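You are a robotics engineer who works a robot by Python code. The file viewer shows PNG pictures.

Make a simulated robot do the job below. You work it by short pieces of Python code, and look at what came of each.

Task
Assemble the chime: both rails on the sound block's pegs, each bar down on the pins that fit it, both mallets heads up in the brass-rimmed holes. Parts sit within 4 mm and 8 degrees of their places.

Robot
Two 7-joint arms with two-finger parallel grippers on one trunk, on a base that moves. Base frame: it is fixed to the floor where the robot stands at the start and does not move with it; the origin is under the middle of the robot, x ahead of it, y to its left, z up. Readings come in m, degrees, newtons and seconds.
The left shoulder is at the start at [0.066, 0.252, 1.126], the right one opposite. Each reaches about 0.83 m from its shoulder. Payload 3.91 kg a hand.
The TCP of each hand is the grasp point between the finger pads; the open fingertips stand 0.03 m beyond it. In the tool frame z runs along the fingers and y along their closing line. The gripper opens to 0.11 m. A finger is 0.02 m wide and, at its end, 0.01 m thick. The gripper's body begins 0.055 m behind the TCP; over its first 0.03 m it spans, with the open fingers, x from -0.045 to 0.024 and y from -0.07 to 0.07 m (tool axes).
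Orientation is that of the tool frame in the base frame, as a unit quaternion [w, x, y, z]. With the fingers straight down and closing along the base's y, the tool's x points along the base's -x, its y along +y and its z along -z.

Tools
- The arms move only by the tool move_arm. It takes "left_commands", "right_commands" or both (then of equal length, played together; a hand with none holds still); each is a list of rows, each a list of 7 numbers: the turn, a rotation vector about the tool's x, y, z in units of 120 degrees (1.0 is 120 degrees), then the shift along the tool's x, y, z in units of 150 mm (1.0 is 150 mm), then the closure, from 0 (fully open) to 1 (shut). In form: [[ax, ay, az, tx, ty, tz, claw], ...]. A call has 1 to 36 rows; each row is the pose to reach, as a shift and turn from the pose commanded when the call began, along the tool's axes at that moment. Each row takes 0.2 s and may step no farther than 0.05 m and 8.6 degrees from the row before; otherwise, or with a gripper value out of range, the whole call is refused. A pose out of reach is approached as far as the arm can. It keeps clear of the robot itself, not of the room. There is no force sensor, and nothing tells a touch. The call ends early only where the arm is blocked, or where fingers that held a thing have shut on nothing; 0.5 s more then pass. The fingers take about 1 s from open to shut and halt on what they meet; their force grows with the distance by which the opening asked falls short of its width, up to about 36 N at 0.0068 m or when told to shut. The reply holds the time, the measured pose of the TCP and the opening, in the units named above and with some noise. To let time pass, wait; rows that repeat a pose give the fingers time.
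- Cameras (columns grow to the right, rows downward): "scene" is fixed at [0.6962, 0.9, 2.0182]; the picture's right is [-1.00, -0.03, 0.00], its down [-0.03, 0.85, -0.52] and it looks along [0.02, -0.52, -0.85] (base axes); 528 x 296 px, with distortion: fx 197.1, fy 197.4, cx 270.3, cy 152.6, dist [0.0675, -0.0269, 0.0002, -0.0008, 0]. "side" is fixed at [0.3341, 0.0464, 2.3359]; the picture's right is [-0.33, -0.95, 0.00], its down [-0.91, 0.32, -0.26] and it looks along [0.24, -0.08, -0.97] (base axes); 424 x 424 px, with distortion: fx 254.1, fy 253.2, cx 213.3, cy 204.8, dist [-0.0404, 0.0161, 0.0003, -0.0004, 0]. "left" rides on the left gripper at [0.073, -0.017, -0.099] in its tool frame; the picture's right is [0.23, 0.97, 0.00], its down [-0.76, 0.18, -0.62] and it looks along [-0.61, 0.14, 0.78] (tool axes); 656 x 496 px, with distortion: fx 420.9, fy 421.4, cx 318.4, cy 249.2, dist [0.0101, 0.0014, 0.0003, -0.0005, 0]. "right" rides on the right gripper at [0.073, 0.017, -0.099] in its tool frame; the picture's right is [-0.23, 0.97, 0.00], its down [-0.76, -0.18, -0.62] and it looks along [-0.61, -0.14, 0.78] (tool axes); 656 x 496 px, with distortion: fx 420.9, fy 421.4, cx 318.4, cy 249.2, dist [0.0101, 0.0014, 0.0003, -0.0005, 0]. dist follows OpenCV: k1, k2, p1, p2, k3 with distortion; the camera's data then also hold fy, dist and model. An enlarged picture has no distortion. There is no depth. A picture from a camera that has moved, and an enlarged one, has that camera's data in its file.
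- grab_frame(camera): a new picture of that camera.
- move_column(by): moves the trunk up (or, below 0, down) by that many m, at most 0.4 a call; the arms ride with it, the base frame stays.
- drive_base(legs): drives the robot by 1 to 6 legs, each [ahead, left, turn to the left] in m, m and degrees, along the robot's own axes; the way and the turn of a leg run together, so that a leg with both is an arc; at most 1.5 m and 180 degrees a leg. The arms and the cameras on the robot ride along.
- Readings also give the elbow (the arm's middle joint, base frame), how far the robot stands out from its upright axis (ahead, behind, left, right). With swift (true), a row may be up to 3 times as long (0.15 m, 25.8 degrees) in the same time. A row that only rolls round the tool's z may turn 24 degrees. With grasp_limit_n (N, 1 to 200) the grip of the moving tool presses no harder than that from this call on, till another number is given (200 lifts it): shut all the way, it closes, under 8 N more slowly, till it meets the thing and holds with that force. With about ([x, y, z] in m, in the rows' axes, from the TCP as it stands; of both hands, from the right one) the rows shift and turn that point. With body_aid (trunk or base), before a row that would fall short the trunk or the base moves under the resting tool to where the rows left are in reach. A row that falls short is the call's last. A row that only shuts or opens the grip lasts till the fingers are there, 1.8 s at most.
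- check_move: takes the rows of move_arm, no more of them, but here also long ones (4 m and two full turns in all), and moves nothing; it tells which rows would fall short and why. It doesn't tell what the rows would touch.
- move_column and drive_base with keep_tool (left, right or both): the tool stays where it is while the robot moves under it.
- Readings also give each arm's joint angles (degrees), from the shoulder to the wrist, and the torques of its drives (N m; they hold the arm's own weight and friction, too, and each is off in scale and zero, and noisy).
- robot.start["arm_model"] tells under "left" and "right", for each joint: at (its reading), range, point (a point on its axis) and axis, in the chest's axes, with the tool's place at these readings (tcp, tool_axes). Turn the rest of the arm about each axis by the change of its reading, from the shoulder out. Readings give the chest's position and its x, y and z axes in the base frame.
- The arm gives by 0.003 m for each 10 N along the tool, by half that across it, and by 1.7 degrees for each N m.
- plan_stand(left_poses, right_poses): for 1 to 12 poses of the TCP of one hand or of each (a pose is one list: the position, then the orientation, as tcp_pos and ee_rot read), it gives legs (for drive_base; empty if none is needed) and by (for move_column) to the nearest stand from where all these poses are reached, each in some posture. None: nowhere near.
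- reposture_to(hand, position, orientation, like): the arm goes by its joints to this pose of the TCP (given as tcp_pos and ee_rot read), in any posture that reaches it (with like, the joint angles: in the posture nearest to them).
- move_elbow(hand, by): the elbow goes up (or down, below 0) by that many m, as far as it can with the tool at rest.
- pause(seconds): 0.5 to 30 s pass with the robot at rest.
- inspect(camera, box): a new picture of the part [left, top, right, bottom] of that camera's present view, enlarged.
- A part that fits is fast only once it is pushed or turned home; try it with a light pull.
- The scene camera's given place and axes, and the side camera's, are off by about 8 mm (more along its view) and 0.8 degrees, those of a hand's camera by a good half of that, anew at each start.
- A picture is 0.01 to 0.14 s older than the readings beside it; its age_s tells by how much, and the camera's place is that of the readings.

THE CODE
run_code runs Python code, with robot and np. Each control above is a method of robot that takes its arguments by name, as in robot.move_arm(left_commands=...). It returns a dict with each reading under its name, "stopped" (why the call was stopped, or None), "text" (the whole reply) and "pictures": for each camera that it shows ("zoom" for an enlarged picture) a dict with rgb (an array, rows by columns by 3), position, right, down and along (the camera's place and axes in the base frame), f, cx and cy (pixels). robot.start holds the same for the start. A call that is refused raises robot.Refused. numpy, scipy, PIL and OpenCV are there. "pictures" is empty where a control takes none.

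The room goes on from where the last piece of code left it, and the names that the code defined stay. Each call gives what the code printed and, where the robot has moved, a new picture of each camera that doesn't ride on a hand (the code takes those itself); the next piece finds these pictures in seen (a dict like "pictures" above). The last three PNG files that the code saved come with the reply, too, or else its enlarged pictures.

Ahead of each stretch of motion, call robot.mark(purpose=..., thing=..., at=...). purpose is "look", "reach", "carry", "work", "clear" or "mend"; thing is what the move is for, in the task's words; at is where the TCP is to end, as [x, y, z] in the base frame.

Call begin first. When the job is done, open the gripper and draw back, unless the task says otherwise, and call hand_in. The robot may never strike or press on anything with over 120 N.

Request:
begin()

```text
The code runs in /workdir/runs/start0.
time: 0.0
left_tcp_pos: [0.4282, -0.0632, 1.0889]
left_ee_rot: [0.0, 0.0, 1.0, 0.0]
left_finger_gap: 0.1101
left_joint angles: [125.9, 0.9, -72.6, 87.8, 97.9, -107.6, 89.4]
left_joint torques: [22.5, 4.91, 5.09, 0.46, 0.02, 0.26, -0.37]
left_elbow: [0.3957, 0.2279, 1.1814]
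right_tcp_pos: [0.3152, -0.3441, 1.1092]
right_ee_rot: [0.0, 0.001, 1.0, 0.0]
right_finger_gap: 0.1101
right_joint angles: [31.5, 115.0, 21.6, 131.9, 125.2, -90.6, 46.2]
right_joint torques: [5.73, 9.45, 6.22, -4.18, -0.11, -0.13, 0.11]
right_elbow: [0.084, -0.5481, 1.2787]
trunk travel left (down, up): [-0.39, 0.124]
robot x, y, heading: [0.0, -0.0002, 0.0]
stands out: [0.481, 0.295, 0.314, 0.629]
chest position: [0.048, 0.0001, 1.1357]
chest axes: [[0.8852, 0.0, -0.4652], [0.0, 1.0, 0.0], [0.4652, 0.0, 0.8852]]
at 0 s; pictures: scene, side
```

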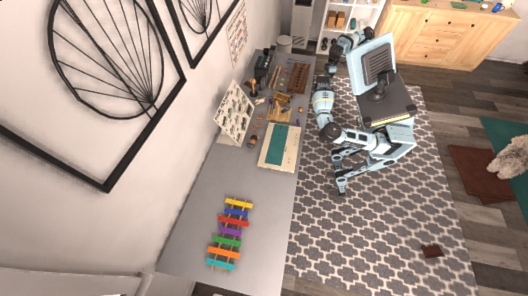

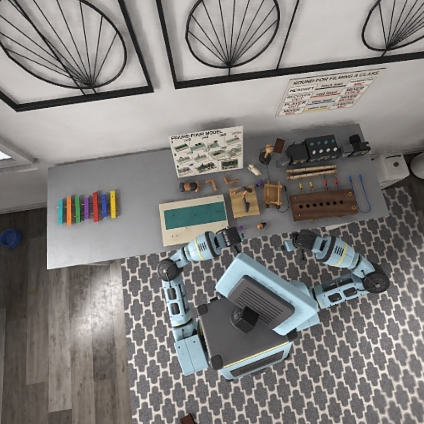

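```python
from PIL import Image
import cv2
def save(p,name,scale=1):
    im=Image.fromarray(p['rgb'].astype('uint8'))
    if scale!=1: im=im.resize((int(im.width*scale),int(im.height*scale)),Image.LANCZOS)
    im.save(name)
print(robot.start.keys())
print(robot.start['arm_model'])
r=robot.inspect(camera='side',box=[240,120,390,250]); z1=r['pictures']['zoom']; print({k:v for k,v in z1.items() if k!='rgb'},z1['rgb'].shape); save(z1,'a.png')
r=robot.inspect(camera='side',box=[150,120,300,260]); z2=r['pictures']['zoom']; save(z2,'b.png')
r=robot.inspect(camera='scene',box=[220,40,340,160]); z3=r['pictures']['zoom']; save(z3,'c.png')
```

```text
dict_keys(['stopped', 'text', 'time', 'left_tcp_pos', 'left_ee_rot', 'left_finger_gap', 'left_joint angles', 'left_joint torques', 'left_elbow', 'right_tcp_pos', 'right_ee_rot', 'right_finger_gap', 'right_joint angles', 'right_joint torques', 'right_elbow', 'trunk travel left (down, up)', 'robot x, y, heading', 'stands out', 'chest position', 'chest axes', 'pictures', 'arm_model'])
{'left': {'at': [125.91, 0.88, -72.62, 87.75, 97.88, -107.65, 89.36], 'range': [[-66.0, 170.0], [-23.0, 147.0], [-147.0, 147.0], [2.0, 144.0], [-164.0, 164.0], [-115.0, 115.0], [-172.0, 172.0]], 'point': [[0.02, 0.182, 0.0], [0.02, 0.252, 0.0], [0.1009, 0.2535, 0.0585], [0.2846, 0.2285, 0.2027], [0.2962, 0.1364, 0.2468], [0.2687, -0.0627, 0.3039], [0.2943, -0.0627, 0.2552]], 'axis': [[0.0, -1.0, 0.0], [-0.5865, 0.0, 0.81], [-0.8099, -0.0154, -0.5864], [0.5634, -0.2987, -0.7703], [0.1314, 0.9529, -0.2734], [-0.8852, -0.0113, -0.4651], [-0.4651, 0.0, 0.8853]], 'slides': [False, False, False, False, False, False, False], 'tcp': [0.3571, -0.0627, 0.1357], 'tool_axes': [[-0.8853, -0.0001, -0.4651], [-0.0001, 1.0, 0.0], [0.4651, 0.0, -0.8853]]}, 'right': {'at':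 [31.46, 115.02, 21.6, 131.95, 125.2, -90.58, 46.18], 'range': [[-66.0, 170.0], [-23.0, 147.0], [-147.0, 147.0], [2.0, 144.0], [-164.0, 164.0], [-115.0, 115.0], [-172.0, 172.0]], 'point': [[0.02, -0.182, 0.0], [0.02, -0.252, 0.0], [-0.002, -0.3425, 0.036], [-0.0349, -0.5489, 0.1432], [0.0323, -0.4951, 0.1992], [0.1594, -0.3443, 0.2685], [0.185, -0.3444, 0.2198]], 'axis': [[0.0, -1.0, 0.0], [-0.853, 0.0, -0.522], [-0.2208, -0.9061, 0.3608], [-0.7537, 0.3933, 0.5265], [0.608, 0.7215, 0.3314], [0.6384, -0.6924, 0.3363], [0.4659, -0.0002, -0.8848]], 'slides': [False, False, False, False, False, False, False], 'tcp': [0.2479, -0.3444, 0.1003], 'tool_axes': [[-0.8848, 0.0, -0.4659], [0.0001, 1.0, -0.0002], [0.4659, -0.0002, -0.8848]]}}
{'position': array([0.3341, 0.0464, 2.3359]), 'right': array([-0.3265, -0.9452,  0.    ]), 'down': array([-0.9139,  0.3157, -0.2551]), 'along': array([ 0.2411, -0.0833, -0.9669]), 'f': 701.4, 'cx': -73.9, 'cy': 268.1, 'age_s': 0.05} (424, 424, 3)
at 0 s; pictures: a.png, b.png, c.png
```

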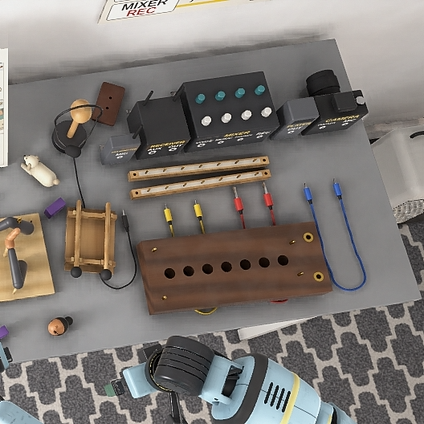

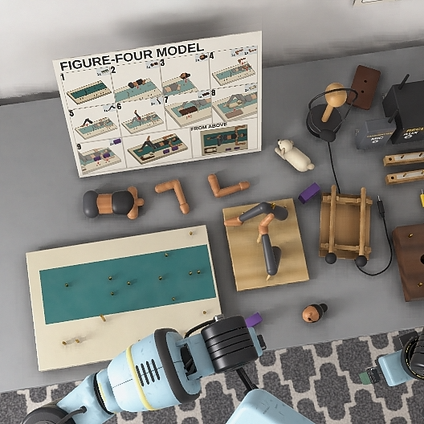

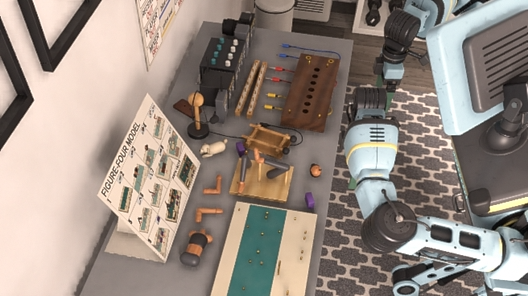

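```python
def zoom(cam,box,name=None,scale=2):
    z=robot.inspect(camera=cam,box=box)['pictures']['zoom']
    if name: save(z,name,scale)
    return z
zA=zoom('side',[285,160,365,240],'a.png')
zB=zoom('side',[255,172,300,217],'b.png')
zC=zoom('side',[50,172,126,248],'c.png')
```

```text
at 0 s; pictures: a.png, b.png, c.png
```

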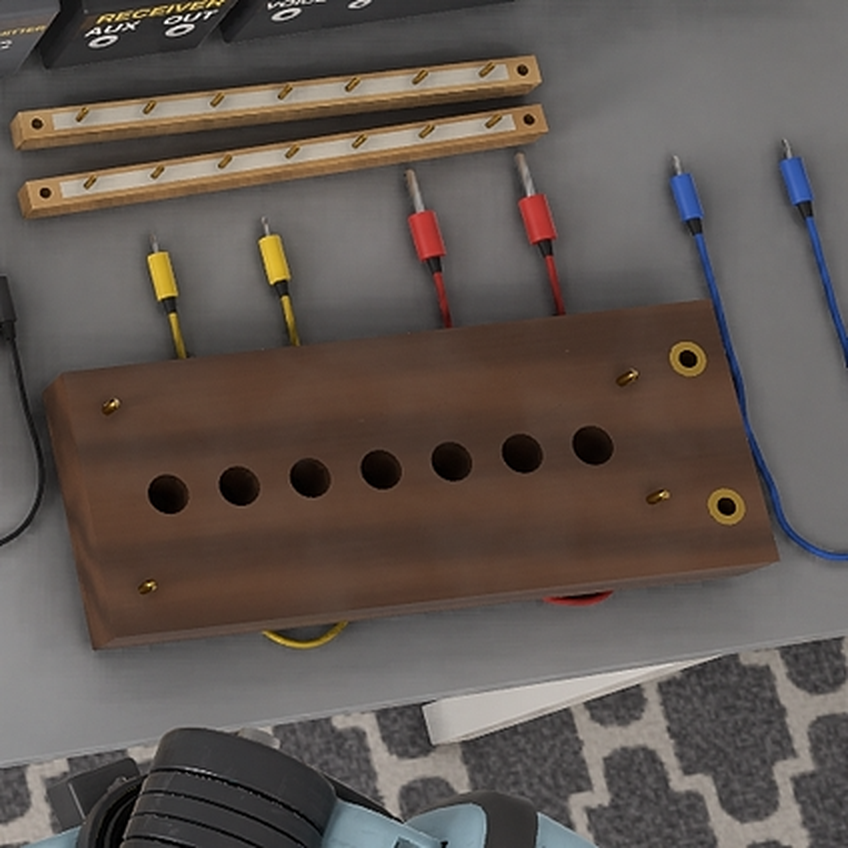

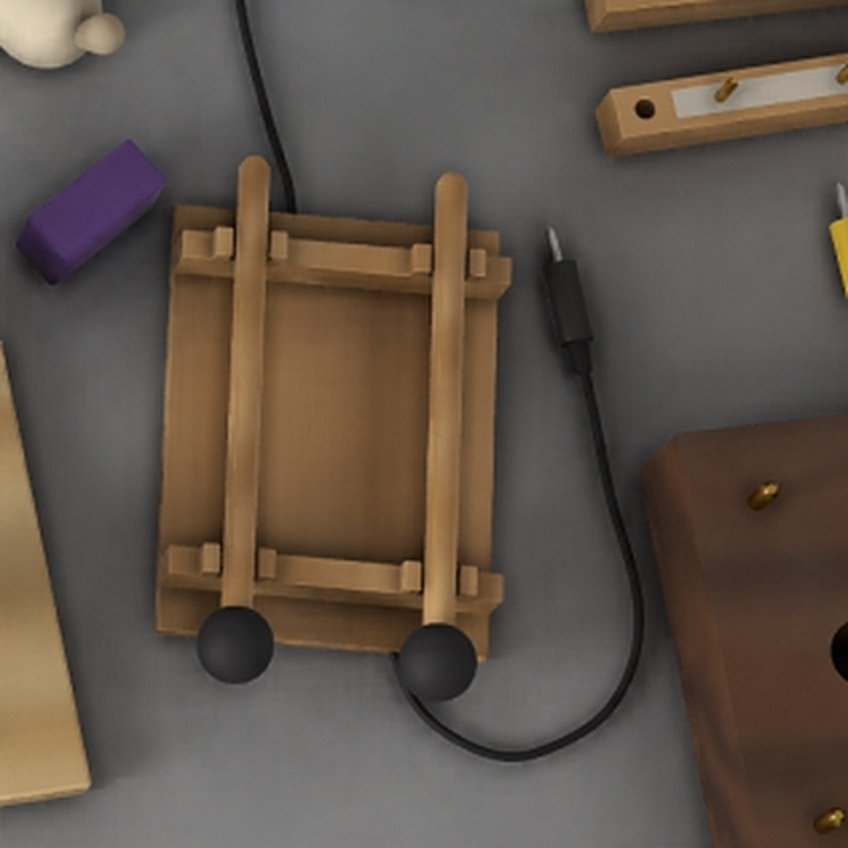

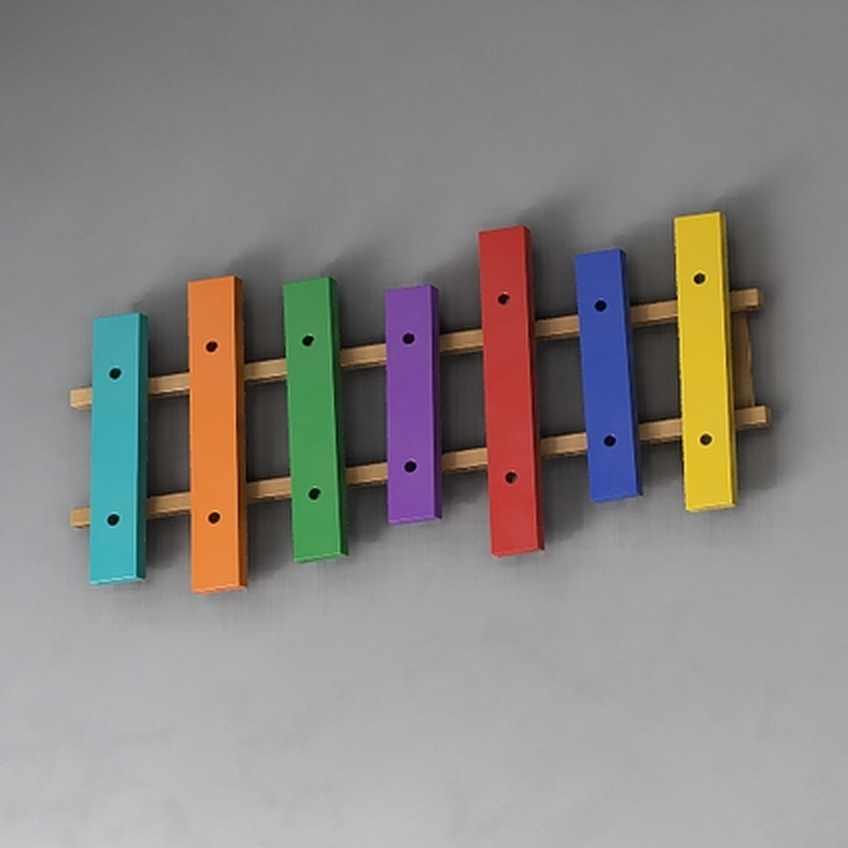

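```python
sA=zoom('scene',[258,52,318,100],'a.png')
sC=zoom('scene',[190,192,270,276],'b.png')
pl=robot.grab_frame(camera='left')['pictures']['left']; pr=robot.grab_frame(camera='right')['pictures']['right']
Image.fromarray(np.hstack([pl['rgb'],pr['rgb']])).save('c.png')
for z in (sA,sC,pl,pr): print({k:v for k,v in z.items() if k!='rgb'},z['rgb'].shape)
```

```text
{'position': array([0.6962, 0.9   , 2.0182]), 'right': array([-0.9994, -0.0337,  0.    ]), 'down': array([-0.0287,  0.8518, -0.523 ]), 'along': array([ 0.0176, -0.5227, -0.8523]), 'f': 1247.7, 'cx': 152.7, 'cy': 626.1, 'age_s': 0.094} (296, 528, 3)
{'position': array([0.6962, 0.9   , 2.0182]), 'right': array([-0.9994, -0.0337,  0.    ]), 'down': array([-0.0287,  0.8518, -0.523 ]), 'along': array([ 0.0176, -0.5227, -0.8523]), 'f': 714.2, 'cx': 407.8, 'cy': -140.7, 'age_s': 0.094} (296, 528, 3)
{'position': array([ 0.3533, -0.0807,  1.1877]), 'right': array([-0.2272,  0.9738,  0.0013]), 'down': array([0.7627, 0.1773, 0.6219]), 'along': array([ 0.6055,  0.1423, -0.783 ]), 'f': 420.9, 'cx': 318.4, 'cy': 249.2, 'fy': 421.4, 'dist': array([ 0.0101,  0.0014,  0.0003, -0.0005,  0.    ]), 'model': 'radial', 'age_s': 0.034} (496, 656, 3)
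{'position': array([ 0.2401, -0.3275,  1.2072]), 'right': array([0.2279, 0.9737, 0.0013]), 'down': array([ 0.7607, -0.1789,  0.6239]), 'along': array([ 0.6077, -0.1412, -0.7814]), 'f': 420.9, 'cx': 318.4, 'cy': 249.2, 'fy': 421.4, 'dist': array([ 0.0101,  0.0014,  0.0003, -0.0005,  0.    ]), 'model': 'radial', 'age_s': 0.04} (496, 656, 3)
at 0 s; pictures: a.png, b.png, c.png
```

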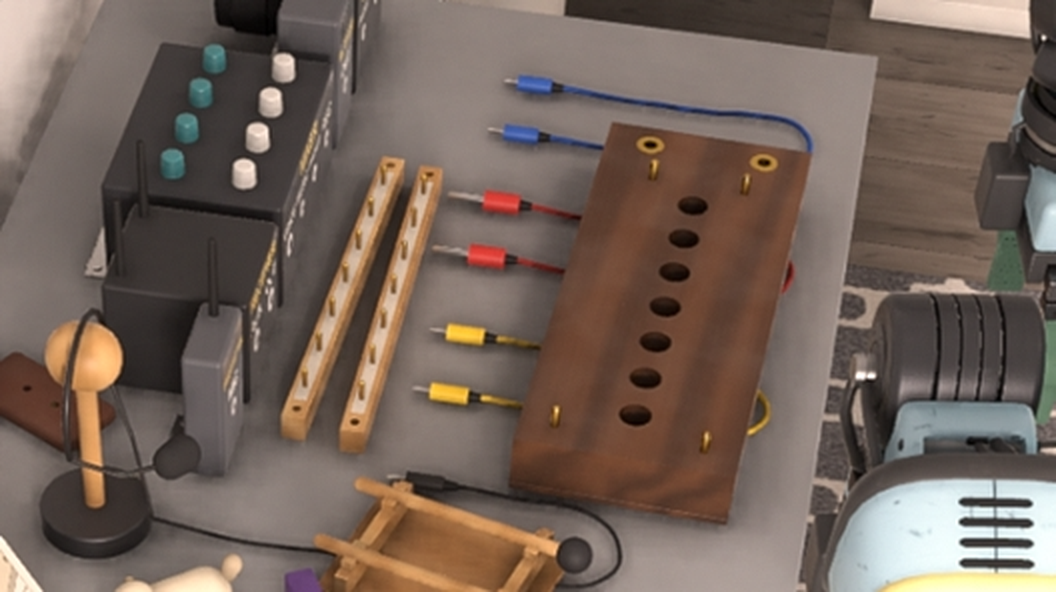

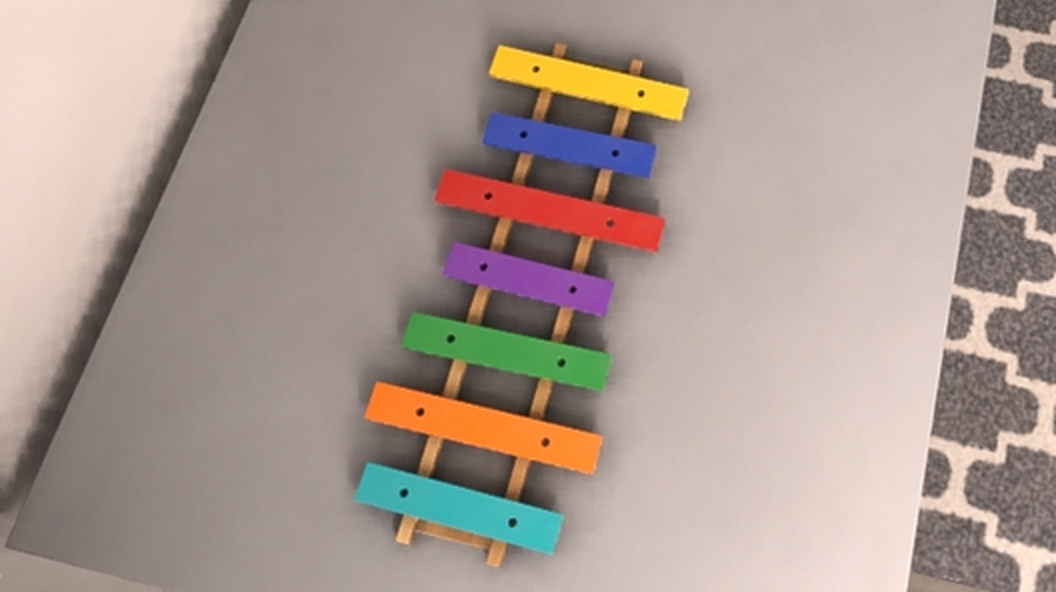

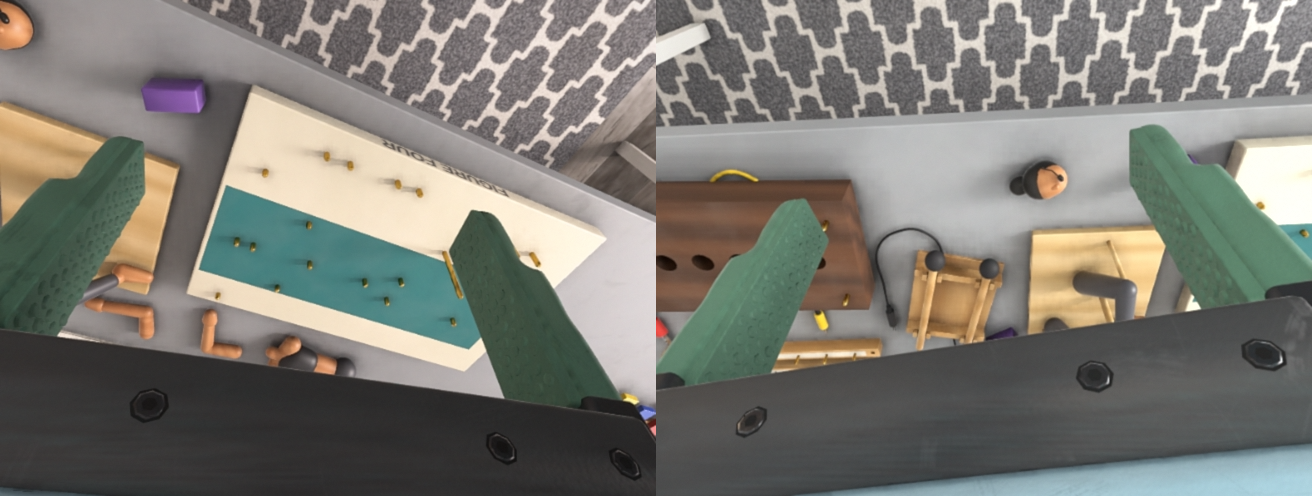

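```python
from scipy.spatial.transform import Rotation as Rot, Slerp
from scipy.optimize import least_squares
np.set_printoptions(precision=4,suppress=True,linewidth=150)
def ray(p,uv,s=1):
    u,v=(uv[0]+.5)/s-.5,(uv[1]+.5)/s-.5
    fx=p['f'];fy=p.get('fy',fx)
    if 'dist' in p:
        K=np.array([[fx,0,p['cx']],[0,fy,p['cy']],[0,0,1.]])
        x,y=cv2.undistortPoints(np.array([[[u,v]]],float),K,np.array(p['dist'],float))[0,0]
    else: x,y=(u-p['cx'])/fx,(v-p['cy'])/fy
    d=x*np.array(p['right'])+y*np.array(p['down'])+np.array(p['along'])
    return np.array(p['position'],float),d/np.linalg.norm(d)
def proj(p,X,s=1):
    X=np.atleast_2d(X)-np.array(p['position'])
    c=np.stack([X@p['right'],X@p['down'],X@p['along']],1)
    fx=p['f'];fy=p.get('fy',fx)
    K=np.array([[fx,0,p['cx']],[0,fy,p['cy']],[0,0,1.]])
    uv=cv2.projectPoints(c,np.zeros(3),np.zeros(3),K,np.array(p.get('dist',np.zeros(5)),float))[0][:,0]
    return (uv+.5)*s-.5
def onz(p,uv,z,s=1):
    o,d=ray(p,uv,s); return o+d*(z-o[2])/d[2]
def tri(rays):
    A=np.zeros((3,3));b=np.zeros(3)
    for o,d in rays:
        M=np.eye(3)-np.outer(d,d);A+=M;b+=M@o
    X=np.linalg.solve(A,b)
    return X,[float(np.linalg.norm(np.cross(X-o,d))) for o,d in rays]
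F={'brassFar':((687,358),(650,145)),'brassNear':((726,506),(764,162)),
'h1':((168,493),(635,414)),'h4':((381,469),(665,306)),'h7':((592,445),(692,205)),
'rA_L':((37,123),(296,408)),'rA_R':((523,70),(392,164)),'rB_L':((45,192),(354,421)),'rB_R':((529,119),(430,175)),
'pegFL':((107,408),(555,424)),'pegNL':((143,590),(705,450)),'pegFR':((621,380),(653,178)),'pegNR':((651,499),(744,192)),
'cFL':((64,373),(516,440)),'cFR':((710,298),(612,123)),'cNR':((778,560),(810,152)),}
P={}
for k,(a,b) in F.items():
    P[k],e=tri([ray(zA,a,2),ray(sA,b,2)]);print(k,P[k],np.round(e,4))
G={'teal':(((115,373),(403,492)),((112,520),(512,522))),'orange':(((211,346),(420,411)),((213,517),(545,442))),
'green':(((307,340),(450,338)),((314,493),(561,362))),'purple':(((408,338),(483,267)),((410,466),(572,289))),
'red':(((503,299),(488,196)),((511,477),(610,223))),'blue':(((600,306),(523,134)),((609,441),(615,153))),'yellow':(((699,278),(536,69)),((705,439),(641,93)))}
B={}
for k,hs in G.items():
    B[k]=[tri([ray(zC,a,2),ray(sC,b,2)])[0] for a,b in hs]
    d=B[k][0]-B[k][1]
    print(k,B[k],np.linalg.norm(d),np.degrees(np.arctan2(d[1],d[0])),tri([ray(zC,hs[0][0],2),ray(sC,hs[0][1],2)])[1])
```

```text
brassFar [ 0.4911 -0.9586  0.7537] [0.0165 0.0165]
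brassNear [ 0.398  -0.9389  0.7528] [0.0152 0.0152]
h1 [ 0.5165 -0.6074  0.7723] [0.0148 0.0148]
h4 [ 0.4882 -0.741   0.7646] [0.0152 0.0152]
h7 [ 0.4602 -0.8753  0.7574] [0.0152 0.0152]
rA_L [ 0.7707 -0.6376  0.7483] [0.0174 0.0174]
rA_R [ 0.7038 -0.9587  0.7337] [0.0189 0.0189]
rB_L [ 0.726  -0.6238  0.7483] [0.0167 0.0167]
rB_R [ 0.6721 -0.9491  0.7307] [0.0188 0.0188]
pegFL [ 0.577  -0.5924  0.7749] [0.0159 0.0159]
pegNL [ 0.4664 -0.5681  0.7733] [0.014 0.014]
pegFR [ 0.4911 -0.9108  0.7569] [0.0166 0.0166]
pegNR [ 0.4172 -0.8953  0.7557] [0.0151 0.0151]
cFL [ 0.6062 -0.5769  0.773 ] [0.0165 0.0165]
cFR [ 0.5216 -0.9916  0.7512] [0.0173 0.0173]
cNR [ 0.358  -0.9556  0.7504] [0.0139 0.0139]
teal [array([1.0233, 0.8396, 0.7882]), array([0.9371, 0.8564, 0.7903])] 0.0878399370471591 -11.027129136821886 [0.01195828564609873, 0.011958285646098792]
orange [array([1.0205, 0.7838, 0.789 ]), array([0.9198, 0.8019, 0.7902])] 0.10233458588068071 -10.184179858474486 [0.012313951308752019, 0.012313951308752215]
green [array([1.0059, 0.7305, 0.789 ]), array([0.9148, 0.7449, 0.7897])] 0.09219030101462004 -8.988211627492165 [0.01228562654400049, 0.012285626544000082]
purple [array([0.9884, 0.6756, 0.7875]), array([0.913 , 0.6902, 0.7886])] 0.07686108595481347 -10.928219885411561 [0.012473869134472213, 0.01247386913447248]
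red [array([0.9936, 0.6187, 0.7868]), array([0.888 , 0.6373, 0.7877])] 0.10721840609274831 -9.968244914841833 [0.01280267093293287, 0.012802670932932983]
blue [array([0.9711, 0.5662, 0.7871]), array([0.8902, 0.5796, 0.7875])] 0.08198243833944865 -9.4125087697644 [0.012538609339708543, 0.012538609339708514]
yellow [array([0.9687, 0.5083, 0.7858]), array([0.8732, 0.5272, 0.7876])] 0.09733182577364724 -11.190498204515624 [0.013271241114008799, 0.01327124111400863]
at 0 s; pictures: none, as the robot has not moved
```

```python
for i in range(4):
    r=robot.grab_frame(camera='right'); print({k:v for k,v in r.items() if k not in('pictures',)}); p=r['pictures']['right'];print(p['position'],p['along'])
zD=zoom('side',[155,170,275,255],'a.png')
sD=zoom('scene',[245,92,315,176],'b.png')
save(pr,'c.png',2)
```

```text
{'stopped': None, 'text': 'taken', 'taken': ''}
[ 0.2401 -0.3275  1.2072] [ 0.6077 -0.1412 -0.7814]
{'stopped': None, 'text': 'taken', 'taken': ''}
[ 0.2401 -0.3275  1.2072] [ 0.6077 -0.1412 -0.7814]
{'stopped': None, 'text': 'taken', 'taken': ''}
[ 0.2401 -0.3275  1.2072] [ 0.6077 -0.1412 -0.7814]
{'stopped': None, 'text': 'taken', 'taken': ''}
[ 0.2401 -0.3275  1.2072] [ 0.6077 -0.1412 -0.7814]
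at 0 s; pictures: a.png, b.png, c.png
```

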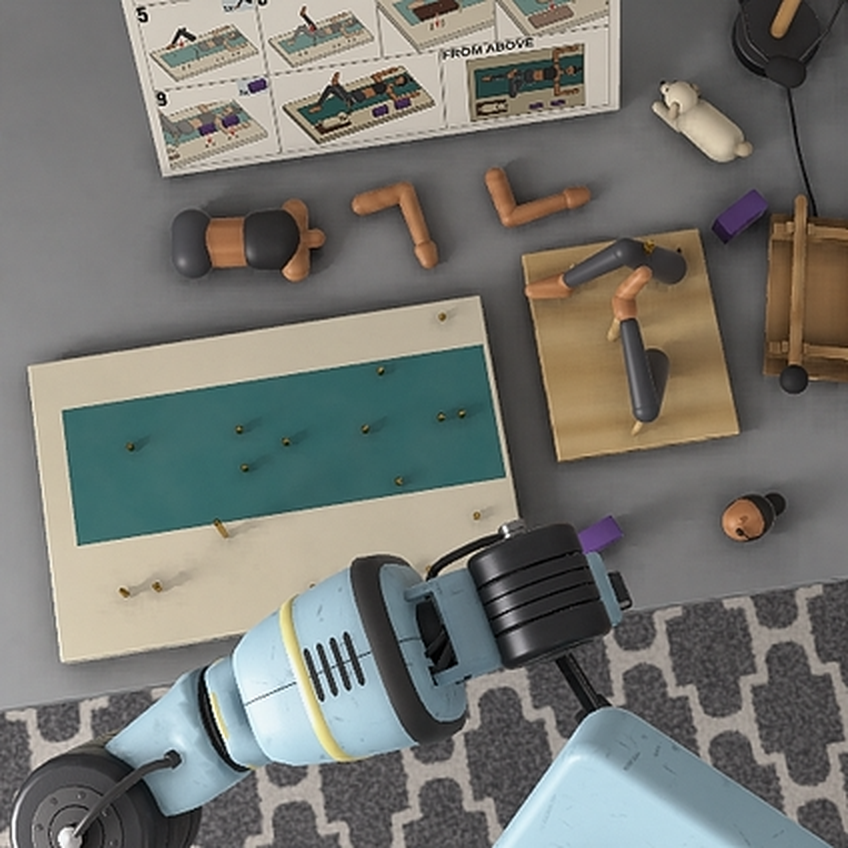

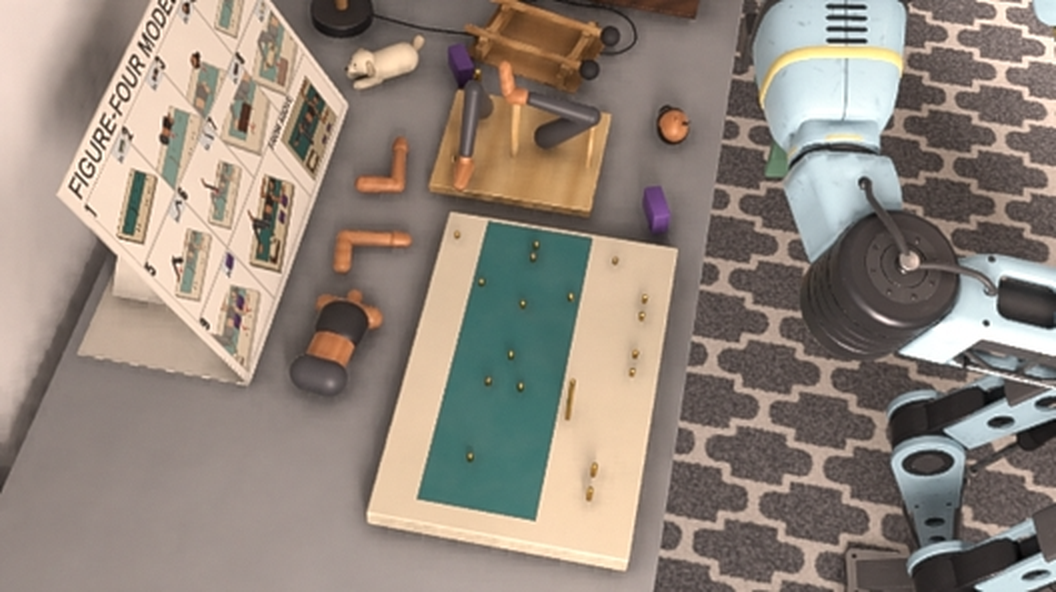

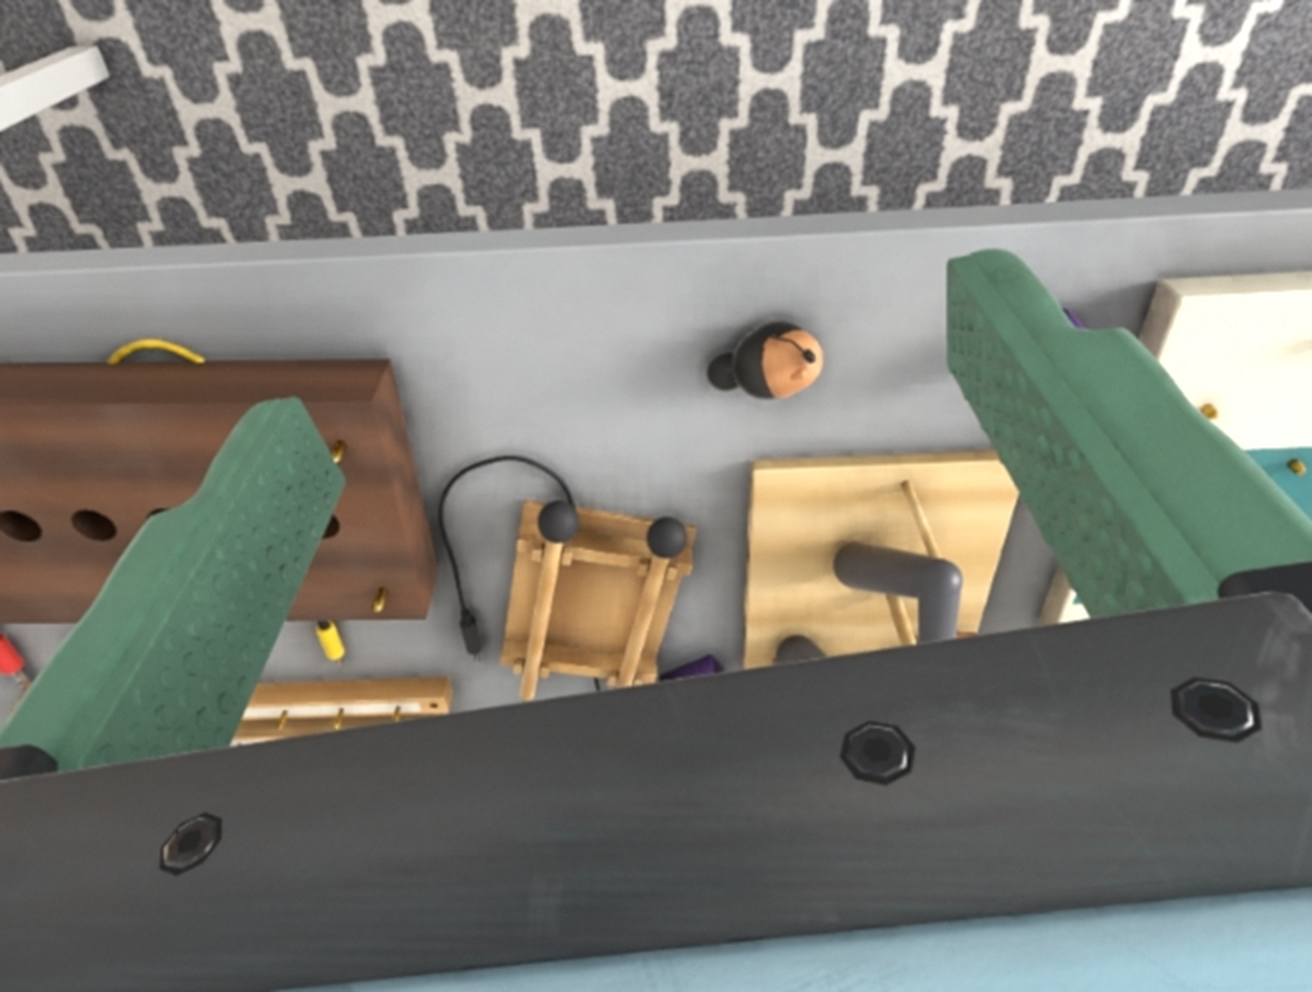

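```python
save(pl,'a.png',2)
zE=zoom('side',[0,100,424,424],'b.png')
sE=zoom('scene',[260,20,460,220],'c.png')
```

```text
at 0 s; pictures: a.png, b.png, c.png
```

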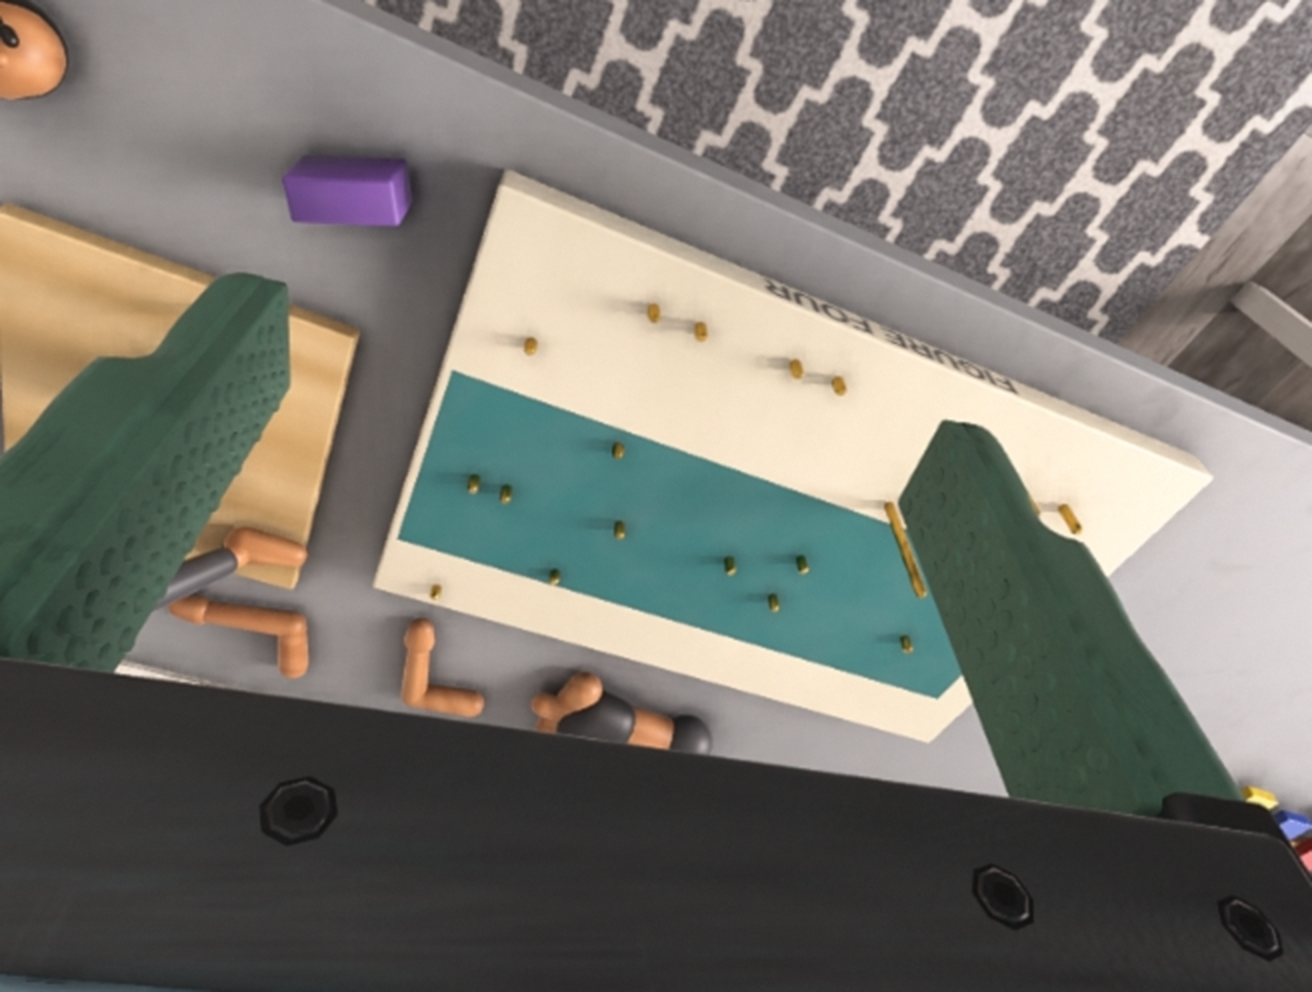

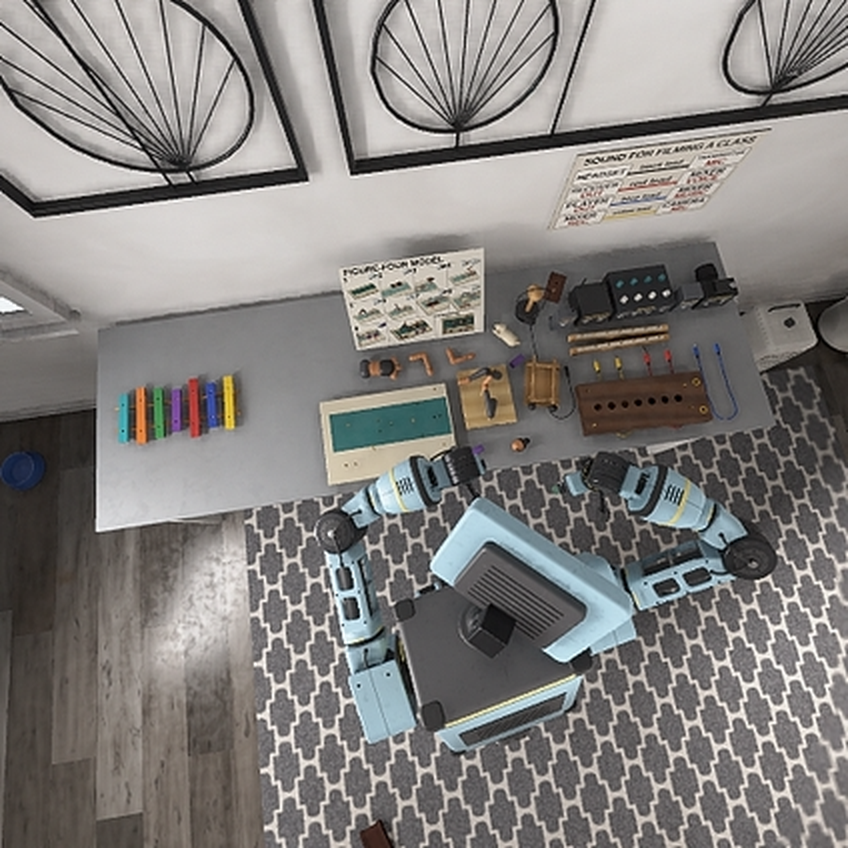

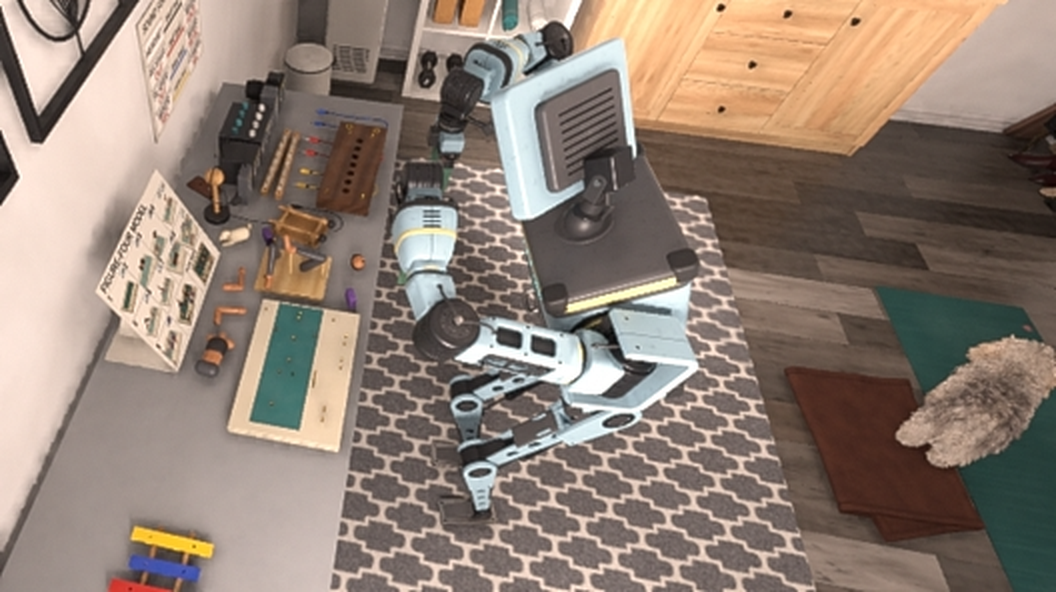

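```python
obs=[] # (name, camkey, pic, uv, s)
for k,(a,b) in F.items():
    obs+= [(k,'side',zA,a,2),(k,'scene',sA,b,2)]
for k,hs in G.items():
    for i,(a,b) in enumerate(hs): obs+=[(k+str(i),'side',zC,a,2),(k+str(i),'scene',sC,b,2)]
def add(n,**kw):
    for c,uv in kw.items():
        cam,p={'zD':('side',zD),'sD':('scene',sD),'L':('left',pl),'R':('right',pr),'zB':('side',zB),'zA':('side',zA),'sA':('scene',sA)}[c]
        obs.append((n,cam,p,uv,2))
add('tFL',zD=(62,410),sD=(418,498),L=(937,698))
add('tNL',zD=(77,546),sD=(535,520))
add('tFR',zD=(483,345),sD=(489,221),L=(398,538))
add('tNR',zD=(504,477),sD=(592,237),L=(452,371))
add('bFL',zD=(28,366),sD=(368,511),L=(929,742))
add('bFR',zD=(479,296),sD=(451,212),L=(374,586))
add('bNL',zD=(61,661),sD=(628,559),L=(1212,478))
add('bNR',sD=(677,249),L=(501,184),R=(1180,294))
add('mL',zB=(235,644),sD=(590,69),R=(666,537))
add('mR',zB=(437,662),sD=(609,36),R=(558,521))
add('wNR',zD=(739,433),sD=(611,114),R=(753,468))
add('wNL',zD=(559,459),sD=(591,207),L=(355,339))
add('cFL',R=(427,617))
add('rB_L',R=(433,706))
add('h4',R=(93,525))
groups={'blk':['brassFar','brassNear','h1','h4','h7','cFL','cFR','cNR'],'rail':['rA_L','rA_R','rB_L','rB_R'],'bar':[k+i for k in G for i in '01'],'brd':['tFL','tNL','tFR','tNR','bFL','bFR','bNL','bNR']}
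def corr(p,c):
    q=dict(p);R=Rot.from_rotvec(c[3:]).as_matrix()
    q['position']=np.array(p['position'])+c[:3]
    for k in('right','down','along'): q[k]=R@np.array(p[k])
    return q
names=sorted({o[0] for o in obs}); cams=['side','scene','left','right']
X0=np.array([tri([ray(o[2],o[3],o[4]) for o in obs if o[0]==n])[0] for n in names])
def res(x):
    C=x[:24].reshape(4,6);X=x[24:].reshape(-1,3);r=[]
    for n,c,p,uv,s in obs:
        r+=list((proj(corr(p,C[cams.index(c)]),X[names.index(n)],s)[0]-uv)/1.5)
    for i in range(4):
        f=1 if i<2 else .55
        r+=list(C[i,:3]/(.007*f))+list(C[i,3:]/np.radians(.6*f))
    for g in groups.values():
        z=np.array([X[names.index(n),2] for n in g]); r+=list((z-z.mean())/.0005)
    return np.array(r)
s=least_squares(res,np.r_[np.zeros(24),X0.ravel()])
C0=dict(zip(cams,s.x[:24].reshape(4,6)));W=dict(zip(names,s.x[24:].reshape(-1,3)))
print(s.cost,len(s.fun))
for c in cams: print(c,C0[c][:3],np.degrees(C0[c][3:]))
for n in names: print(n,W[n])
zEc=corr(zE,C0['side'])
for uv in [(96,531),(776,425),(100,328),(714,241)]: print(onz(zEc,uv,0.75,2))
```

```text
14.260938111195866 254
side [-0.0023 -0.003  -0.0063] [0.3153 0.6425 0.0422]
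scene [-0.0007  0.0042  0.0048] [-1.1723  0.2675 -0.0798]
left [-0.0015 -0.     -0.0006] [-0.1084 -0.044  -0.056 ]
right [ 0.0024 -0.0004  0.0011] [ 0.0531 -0.18   -0.109 ]
bFL [0.8006 0.2364 0.8248]
bFR [ 0.7329 -0.1542  0.8248]
bNL [0.5479 0.2807 0.825 ]
bNR [ 0.4796 -0.1103  0.8248]
blue0 [0.9477 0.5556 0.817 ]
blue1 [0.8689 0.5686 0.817 ]
brassFar [ 0.4769 -0.8946  0.8451]
brassNear [ 0.3888 -0.8757  0.8451]
cFL [ 0.5876 -0.5434  0.8451]
cFR [ 0.5058 -0.9239  0.845 ]
cNR [ 0.3507 -0.8897  0.8451]
green0 [0.9821 0.717  0.817 ]
green1 [0.8934 0.7312 0.817 ]
h1 [ 0.5013 -0.5729  0.8451]
h4 [ 0.474  -0.696   0.8451]
h7 [ 0.4475 -0.8185  0.8451]
mL [ 0.5724 -0.3866  0.8279]
mR [ 0.5457 -0.4466  0.8272]
orange0 [0.9963 0.7692 0.817 ]
orange1 [0.8983 0.7871 0.817 ]
pegFL [ 0.5595 -0.5591  0.8465]
pegFR [ 0.477  -0.8512  0.846 ]
pegNL [ 0.4533 -0.5355  0.846 ]
pegNR [ 0.4068 -0.8359  0.8458]
purple0 [0.9647 0.6629 0.8169]
purple1 [0.8913 0.6773 0.817 ]
rA_L [ 0.7448 -0.6022  0.8197]
rA_R [ 0.679  -0.8988  0.8198]
rB_L [ 0.7019 -0.5893  0.8197]
rB_R [ 0.6486 -0.8878  0.8197]
red0 [0.9696 0.607  0.8169]
red1 [0.8666 0.6252 0.8169]
tFL [0.7531 0.2198 0.8249]
tFR [ 0.6903 -0.1423  0.8249]
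tNL [0.6365 0.2408 0.8249]
tNR [ 0.5746 -0.122   0.8249]
teal0 [0.9987 0.8237 0.8169]
teal1 [0.9152 0.8407 0.817 ]
wNL [ 0.5738 -0.1716  0.8161]
wNR [ 0.5465 -0.3284  0.8108]
yellow0 [0.9452 0.4987 0.817 ]
yellow1 [0.8523 0.5172 0.817 ]
[0.657  1.0128 0.75  ]
[ 0.27  -1.133  0.75 ]
[1.3235 0.8839 0.75  ]
[ 0.9389 -1.2509  0.75  ]
at 0 s; pictures: none, as the robot has not moved
```

```python
from scipy.ndimage import map_coordinates, gaussian_filter1d
def samp(p,X):
    uv=proj(p,X.reshape(-1,3)); im=p['rgb'].astype(float)
    v=np.stack([map_coordinates(im[...,c],[uv[:,1],uv[:,0]],order=1,cval=np.nan) for c in range(3)],-1)
    return v.reshape(X.shape[:-1]+(3,))
def circ(p,c,r,sign=1,band=(.6,.3,.2),e1=(1,0,0),e2=(0,1,0),n=72):
    c=np.array(c,float);e1=np.array(e1,float);e2=np.array(e2,float)
    a=np.linspace(0,2*np.pi,n,endpoint=False);D2=np.c_[np.cos(a),np.sin(a)];D=D2[:,:1]*e1+D2[:,1:]*e2
    for b in band:
        rr=np.linspace(r*(1-b),r*(1+b),61)
        v=samp(p,c+D[:,None,:]*rr[None,:,None])
        g=gaussian_filter1d(v,2.5,axis=1,order=1,mode='nearest')
        g=np.linalg.norm(g,axis=2) if sign==0 else sign*g.sum(2)
        ok=~np.isnan(g).any(1); g=np.nan_to_num(g)
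        i=g.argmax(1);m=g.max(1)
        w=np.clip(g-.6*m[:,None],0,None)*(abs(np.arange(61)[None]-i[:,None])<14)
        re=(w*rr).sum(1)/(w.sum(1)+1e-9); ok&=(i>1)&(i<59)&(m>0)
        if ok.sum()<15: return None
        pts=D2[ok]*re[ok,None]
        s=least_squares(lambda x:(np.linalg.norm(pts-x[:2],axis=1)-x[2])/r,[0,0,r],loss='cauchy',f_scale=.03,x_scale=r)
        c=c+s.x[0]*e1+s.x[1]*e2;r=s.x[2]
    return c,r,float((abs(s.fun)<.05).sum()/n)
def zavg(cam,box,n=4):
    zs=[zoom(cam,box) for i in range(n)];z=dict(zs[0]);z['rgb']=np.mean([q['rgb'] for q in zs],0);return z
zBlk=zavg('side',[288,163,360,235]); zBar=zavg('side',[53,175,123,245]); zMal=zavg('side',[245,160,315,230])
sBlk=zavg('scene',[250,56,330,106])
pb=corr(zBlk,C0['side'])
M={}
for i in range(7):
    M['h%d'%(i+1)]=circ(pb,W['h1']+(W['h7']-W['h1'])*i/6,.012)
for k in('brassFar','brassNear'):
    M[k]=circ(pb,W[k],.0055); M[k+'O']=circ(pb,W[k],.011,sign=-1,band=(.3,.2))
for k in('rA_L','rA_R','rB_L','rB_R'): M[k]=circ(pb,W[k],.0036)
pc=corr(zBar,C0['side'])
for k in groups['bar']: M[k]=circ(pc,W[k],.0033)
for k,v in M.items(): print(k,v)
for k in G: print(k,np.linalg.norm(M[k+'0'][0]-M[k+'1'][0]))
H=np.array([M['h%d'%(i+1)][0] for i in range(7)]);o=H.mean(0);ey=H[0]-H[6];print(np.linalg.norm(ey));ey/=np.linalg.norm(ey);ex=np.cross(ey,[0,0,1])
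print(o,np.degrees(np.arctan2(ex[1],ex[0])))
for k in ['h1','h2','h3','h4','h5','h6','h7','brassFarO','brassNearO']: print(k,(M[k][0]-o)@ex,(M[k][0]-o)@ey)
def ortho(p,c,ex,ey,w,h,res):
    a=(np.arange(int(w/res))-(int(w/res)-1)/2)*res;b=(np.arange(int(h/res))-(int(h/res)-1)/2)*res
    X=np.array(c)+(-a[None,:,None])*np.array(ey)+(-b[:,None,None])*np.array(ex)
    return np.nan_to_num(samp(p,X)).astype('uint8')
Image.fromarray(ortho(pb,o,ex,ey,.44,.2,.0004)).save('a.png')
Image.fromarray(ortho(corr(sBlk,C0['scene']),o,ex,ey,.44,.2,.0004)).save('b.png')
for uv in [(96,531),(776,425),(100,328),(714,241)]: print(onz(zEc,uv,0.80,2))
```

```text
h1 (array([ 0.501 , -0.5728,  0.8451]), np.float64(0.011805453921553367), 1.0)
h2 (array([ 0.492 , -0.6137,  0.8451]), np.float64(0.011814925296991886), 1.0)
h3 (array([ 0.483 , -0.6547,  0.8451]), np.float64(0.011766654281033817), 1.0)
h4 (array([ 0.474 , -0.6957,  0.8451]), np.float64(0.011783358474167087), 1.0)
h5 (array([ 0.4651, -0.7366,  0.8451]), np.float64(0.011767875597431848), 1.0)
h6 (array([ 0.4561, -0.7777,  0.8451]), np.float64(0.011801777096480863), 1.0)
h7 (array([ 0.4471, -0.8186,  0.8451]), np.float64(0.011807156244097583), 1.0)
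brassFar (array([ 0.4765, -0.8949,  0.8451]), np.float64(0.005328164724564104), 0.9166666666666666)
brassFarO (array([ 0.4765, -0.8949,  0.8451]), np.float64(0.01049185485566502), 1.0)
brassNear (array([ 0.3887, -0.8756,  0.8451]), np.float64(0.005373736231917833), 0.875)
brassNearO (array([ 0.3887, -0.8757,  0.8451]), np.float64(0.010483193897954615), 1.0)
rA_L (array([ 0.7444, -0.6018,  0.8197]), np.float64(0.003375964489363715), 0.4166666666666667)
rA_R (array([ 0.6794, -0.8982,  0.8198]), np.float64(0.003287520889444812), 0.5972222222222222)
rB_L (array([ 0.7016, -0.589 ,  0.8197]), np.float64(0.0033461052227166262), 0.5833333333333334)
rB_R (array([ 0.6489, -0.8876,  0.8197]), np.float64(0.00314787024921318), 0.5138888888888888)
teal0 (array([0.9984, 0.8238, 0.8169]), np.float64(0.0030040101061121656), 0.5277777777777778)
teal1 (array([0.9153, 0.8403, 0.817 ]), np.float64(0.003029116604855439), 0.6111111111111112)
orange0 (array([0.9961, 0.769 , 0.817 ]), np.float64(0.0030403090609259662), 0.5972222222222222)
orange1 (array([0.8982, 0.7869, 0.817 ]), np.float64(0.0031535767850896746), 0.625)
green0 (array([0.9816, 0.7166, 0.817 ]), np.float64(0.0030603265611680746), 0.4444444444444444)
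green1 (array([0.8933, 0.7314, 0.817 ]), np.float64(0.003108891192985115), 0.5972222222222222)
purple0 (array([0.9644, 0.6628, 0.8169]), np.float64(0.0031282118540902574), 0.5972222222222222)
purple1 (array([0.8912, 0.6774, 0.817 ]), np.float64(0.0030191739364141944), 0.5138888888888888)
red0 (array([0.9697, 0.6068, 0.8169]), np.float64(0.002871080879988661), 0.5416666666666666)
red1 (array([0.8669, 0.6255, 0.8169]), np.float64(0.0031376184460068087), 0.4444444444444444)
blue0 (array([0.9478, 0.5558, 0.817 ]), np.float64(0.0031153114395738334), 0.5833333333333334)
blue1 (array([0.8691, 0.5684, 0.817 ]), np.float64(0.0030714306517000494), 0.5555555555555556)
yellow0 (array([0.945 , 0.4988, 0.817 ]), np.float64(0.003227870044256012), 0.625)
yellow1 (array([0.8523, 0.5173, 0.817 ]), np.float64(0.003084215374023796), 0.6805555555555556)
teal 0.08473433271886484
orange 0.09947881129104605
green 0.08951697933569422
purple 0.07469808267241775
red 0.10447097735412639
blue 0.07965530312977986
yellow 0.09459756805204093
0.2516950573895057
[ 0.474  -0.6957  0.8451] -12.347182934358674
h1 1.1036214675254694e-05 0.12585143943530322
h2 3.0071508165270714e-05 0.08391451955141678
h3 -5.4682482206149924e-05 0.04196312509188789
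h4 -6.104924783523307e-06 -1.4841189815126244e-05
h5 -2.262136470753198e-05 -0.041900924563918765
h6 3.126483418097457e-05 -0.08396970037067125
h7 1.1036214675256286e-05 -0.12584361795420249
brassFarO 0.04499836975953154 -0.1940693391322161
brassNearO -0.04487527295324798 -0.19410546811934676
[0.6467 0.9821 0.8   ]
[ 0.272  -1.0958  0.8   ]
[1.2921 0.8573 0.8   ]
[ 0.9197 -1.2099  0.8   ]
at 0 s; pictures: a.png, b.png
```

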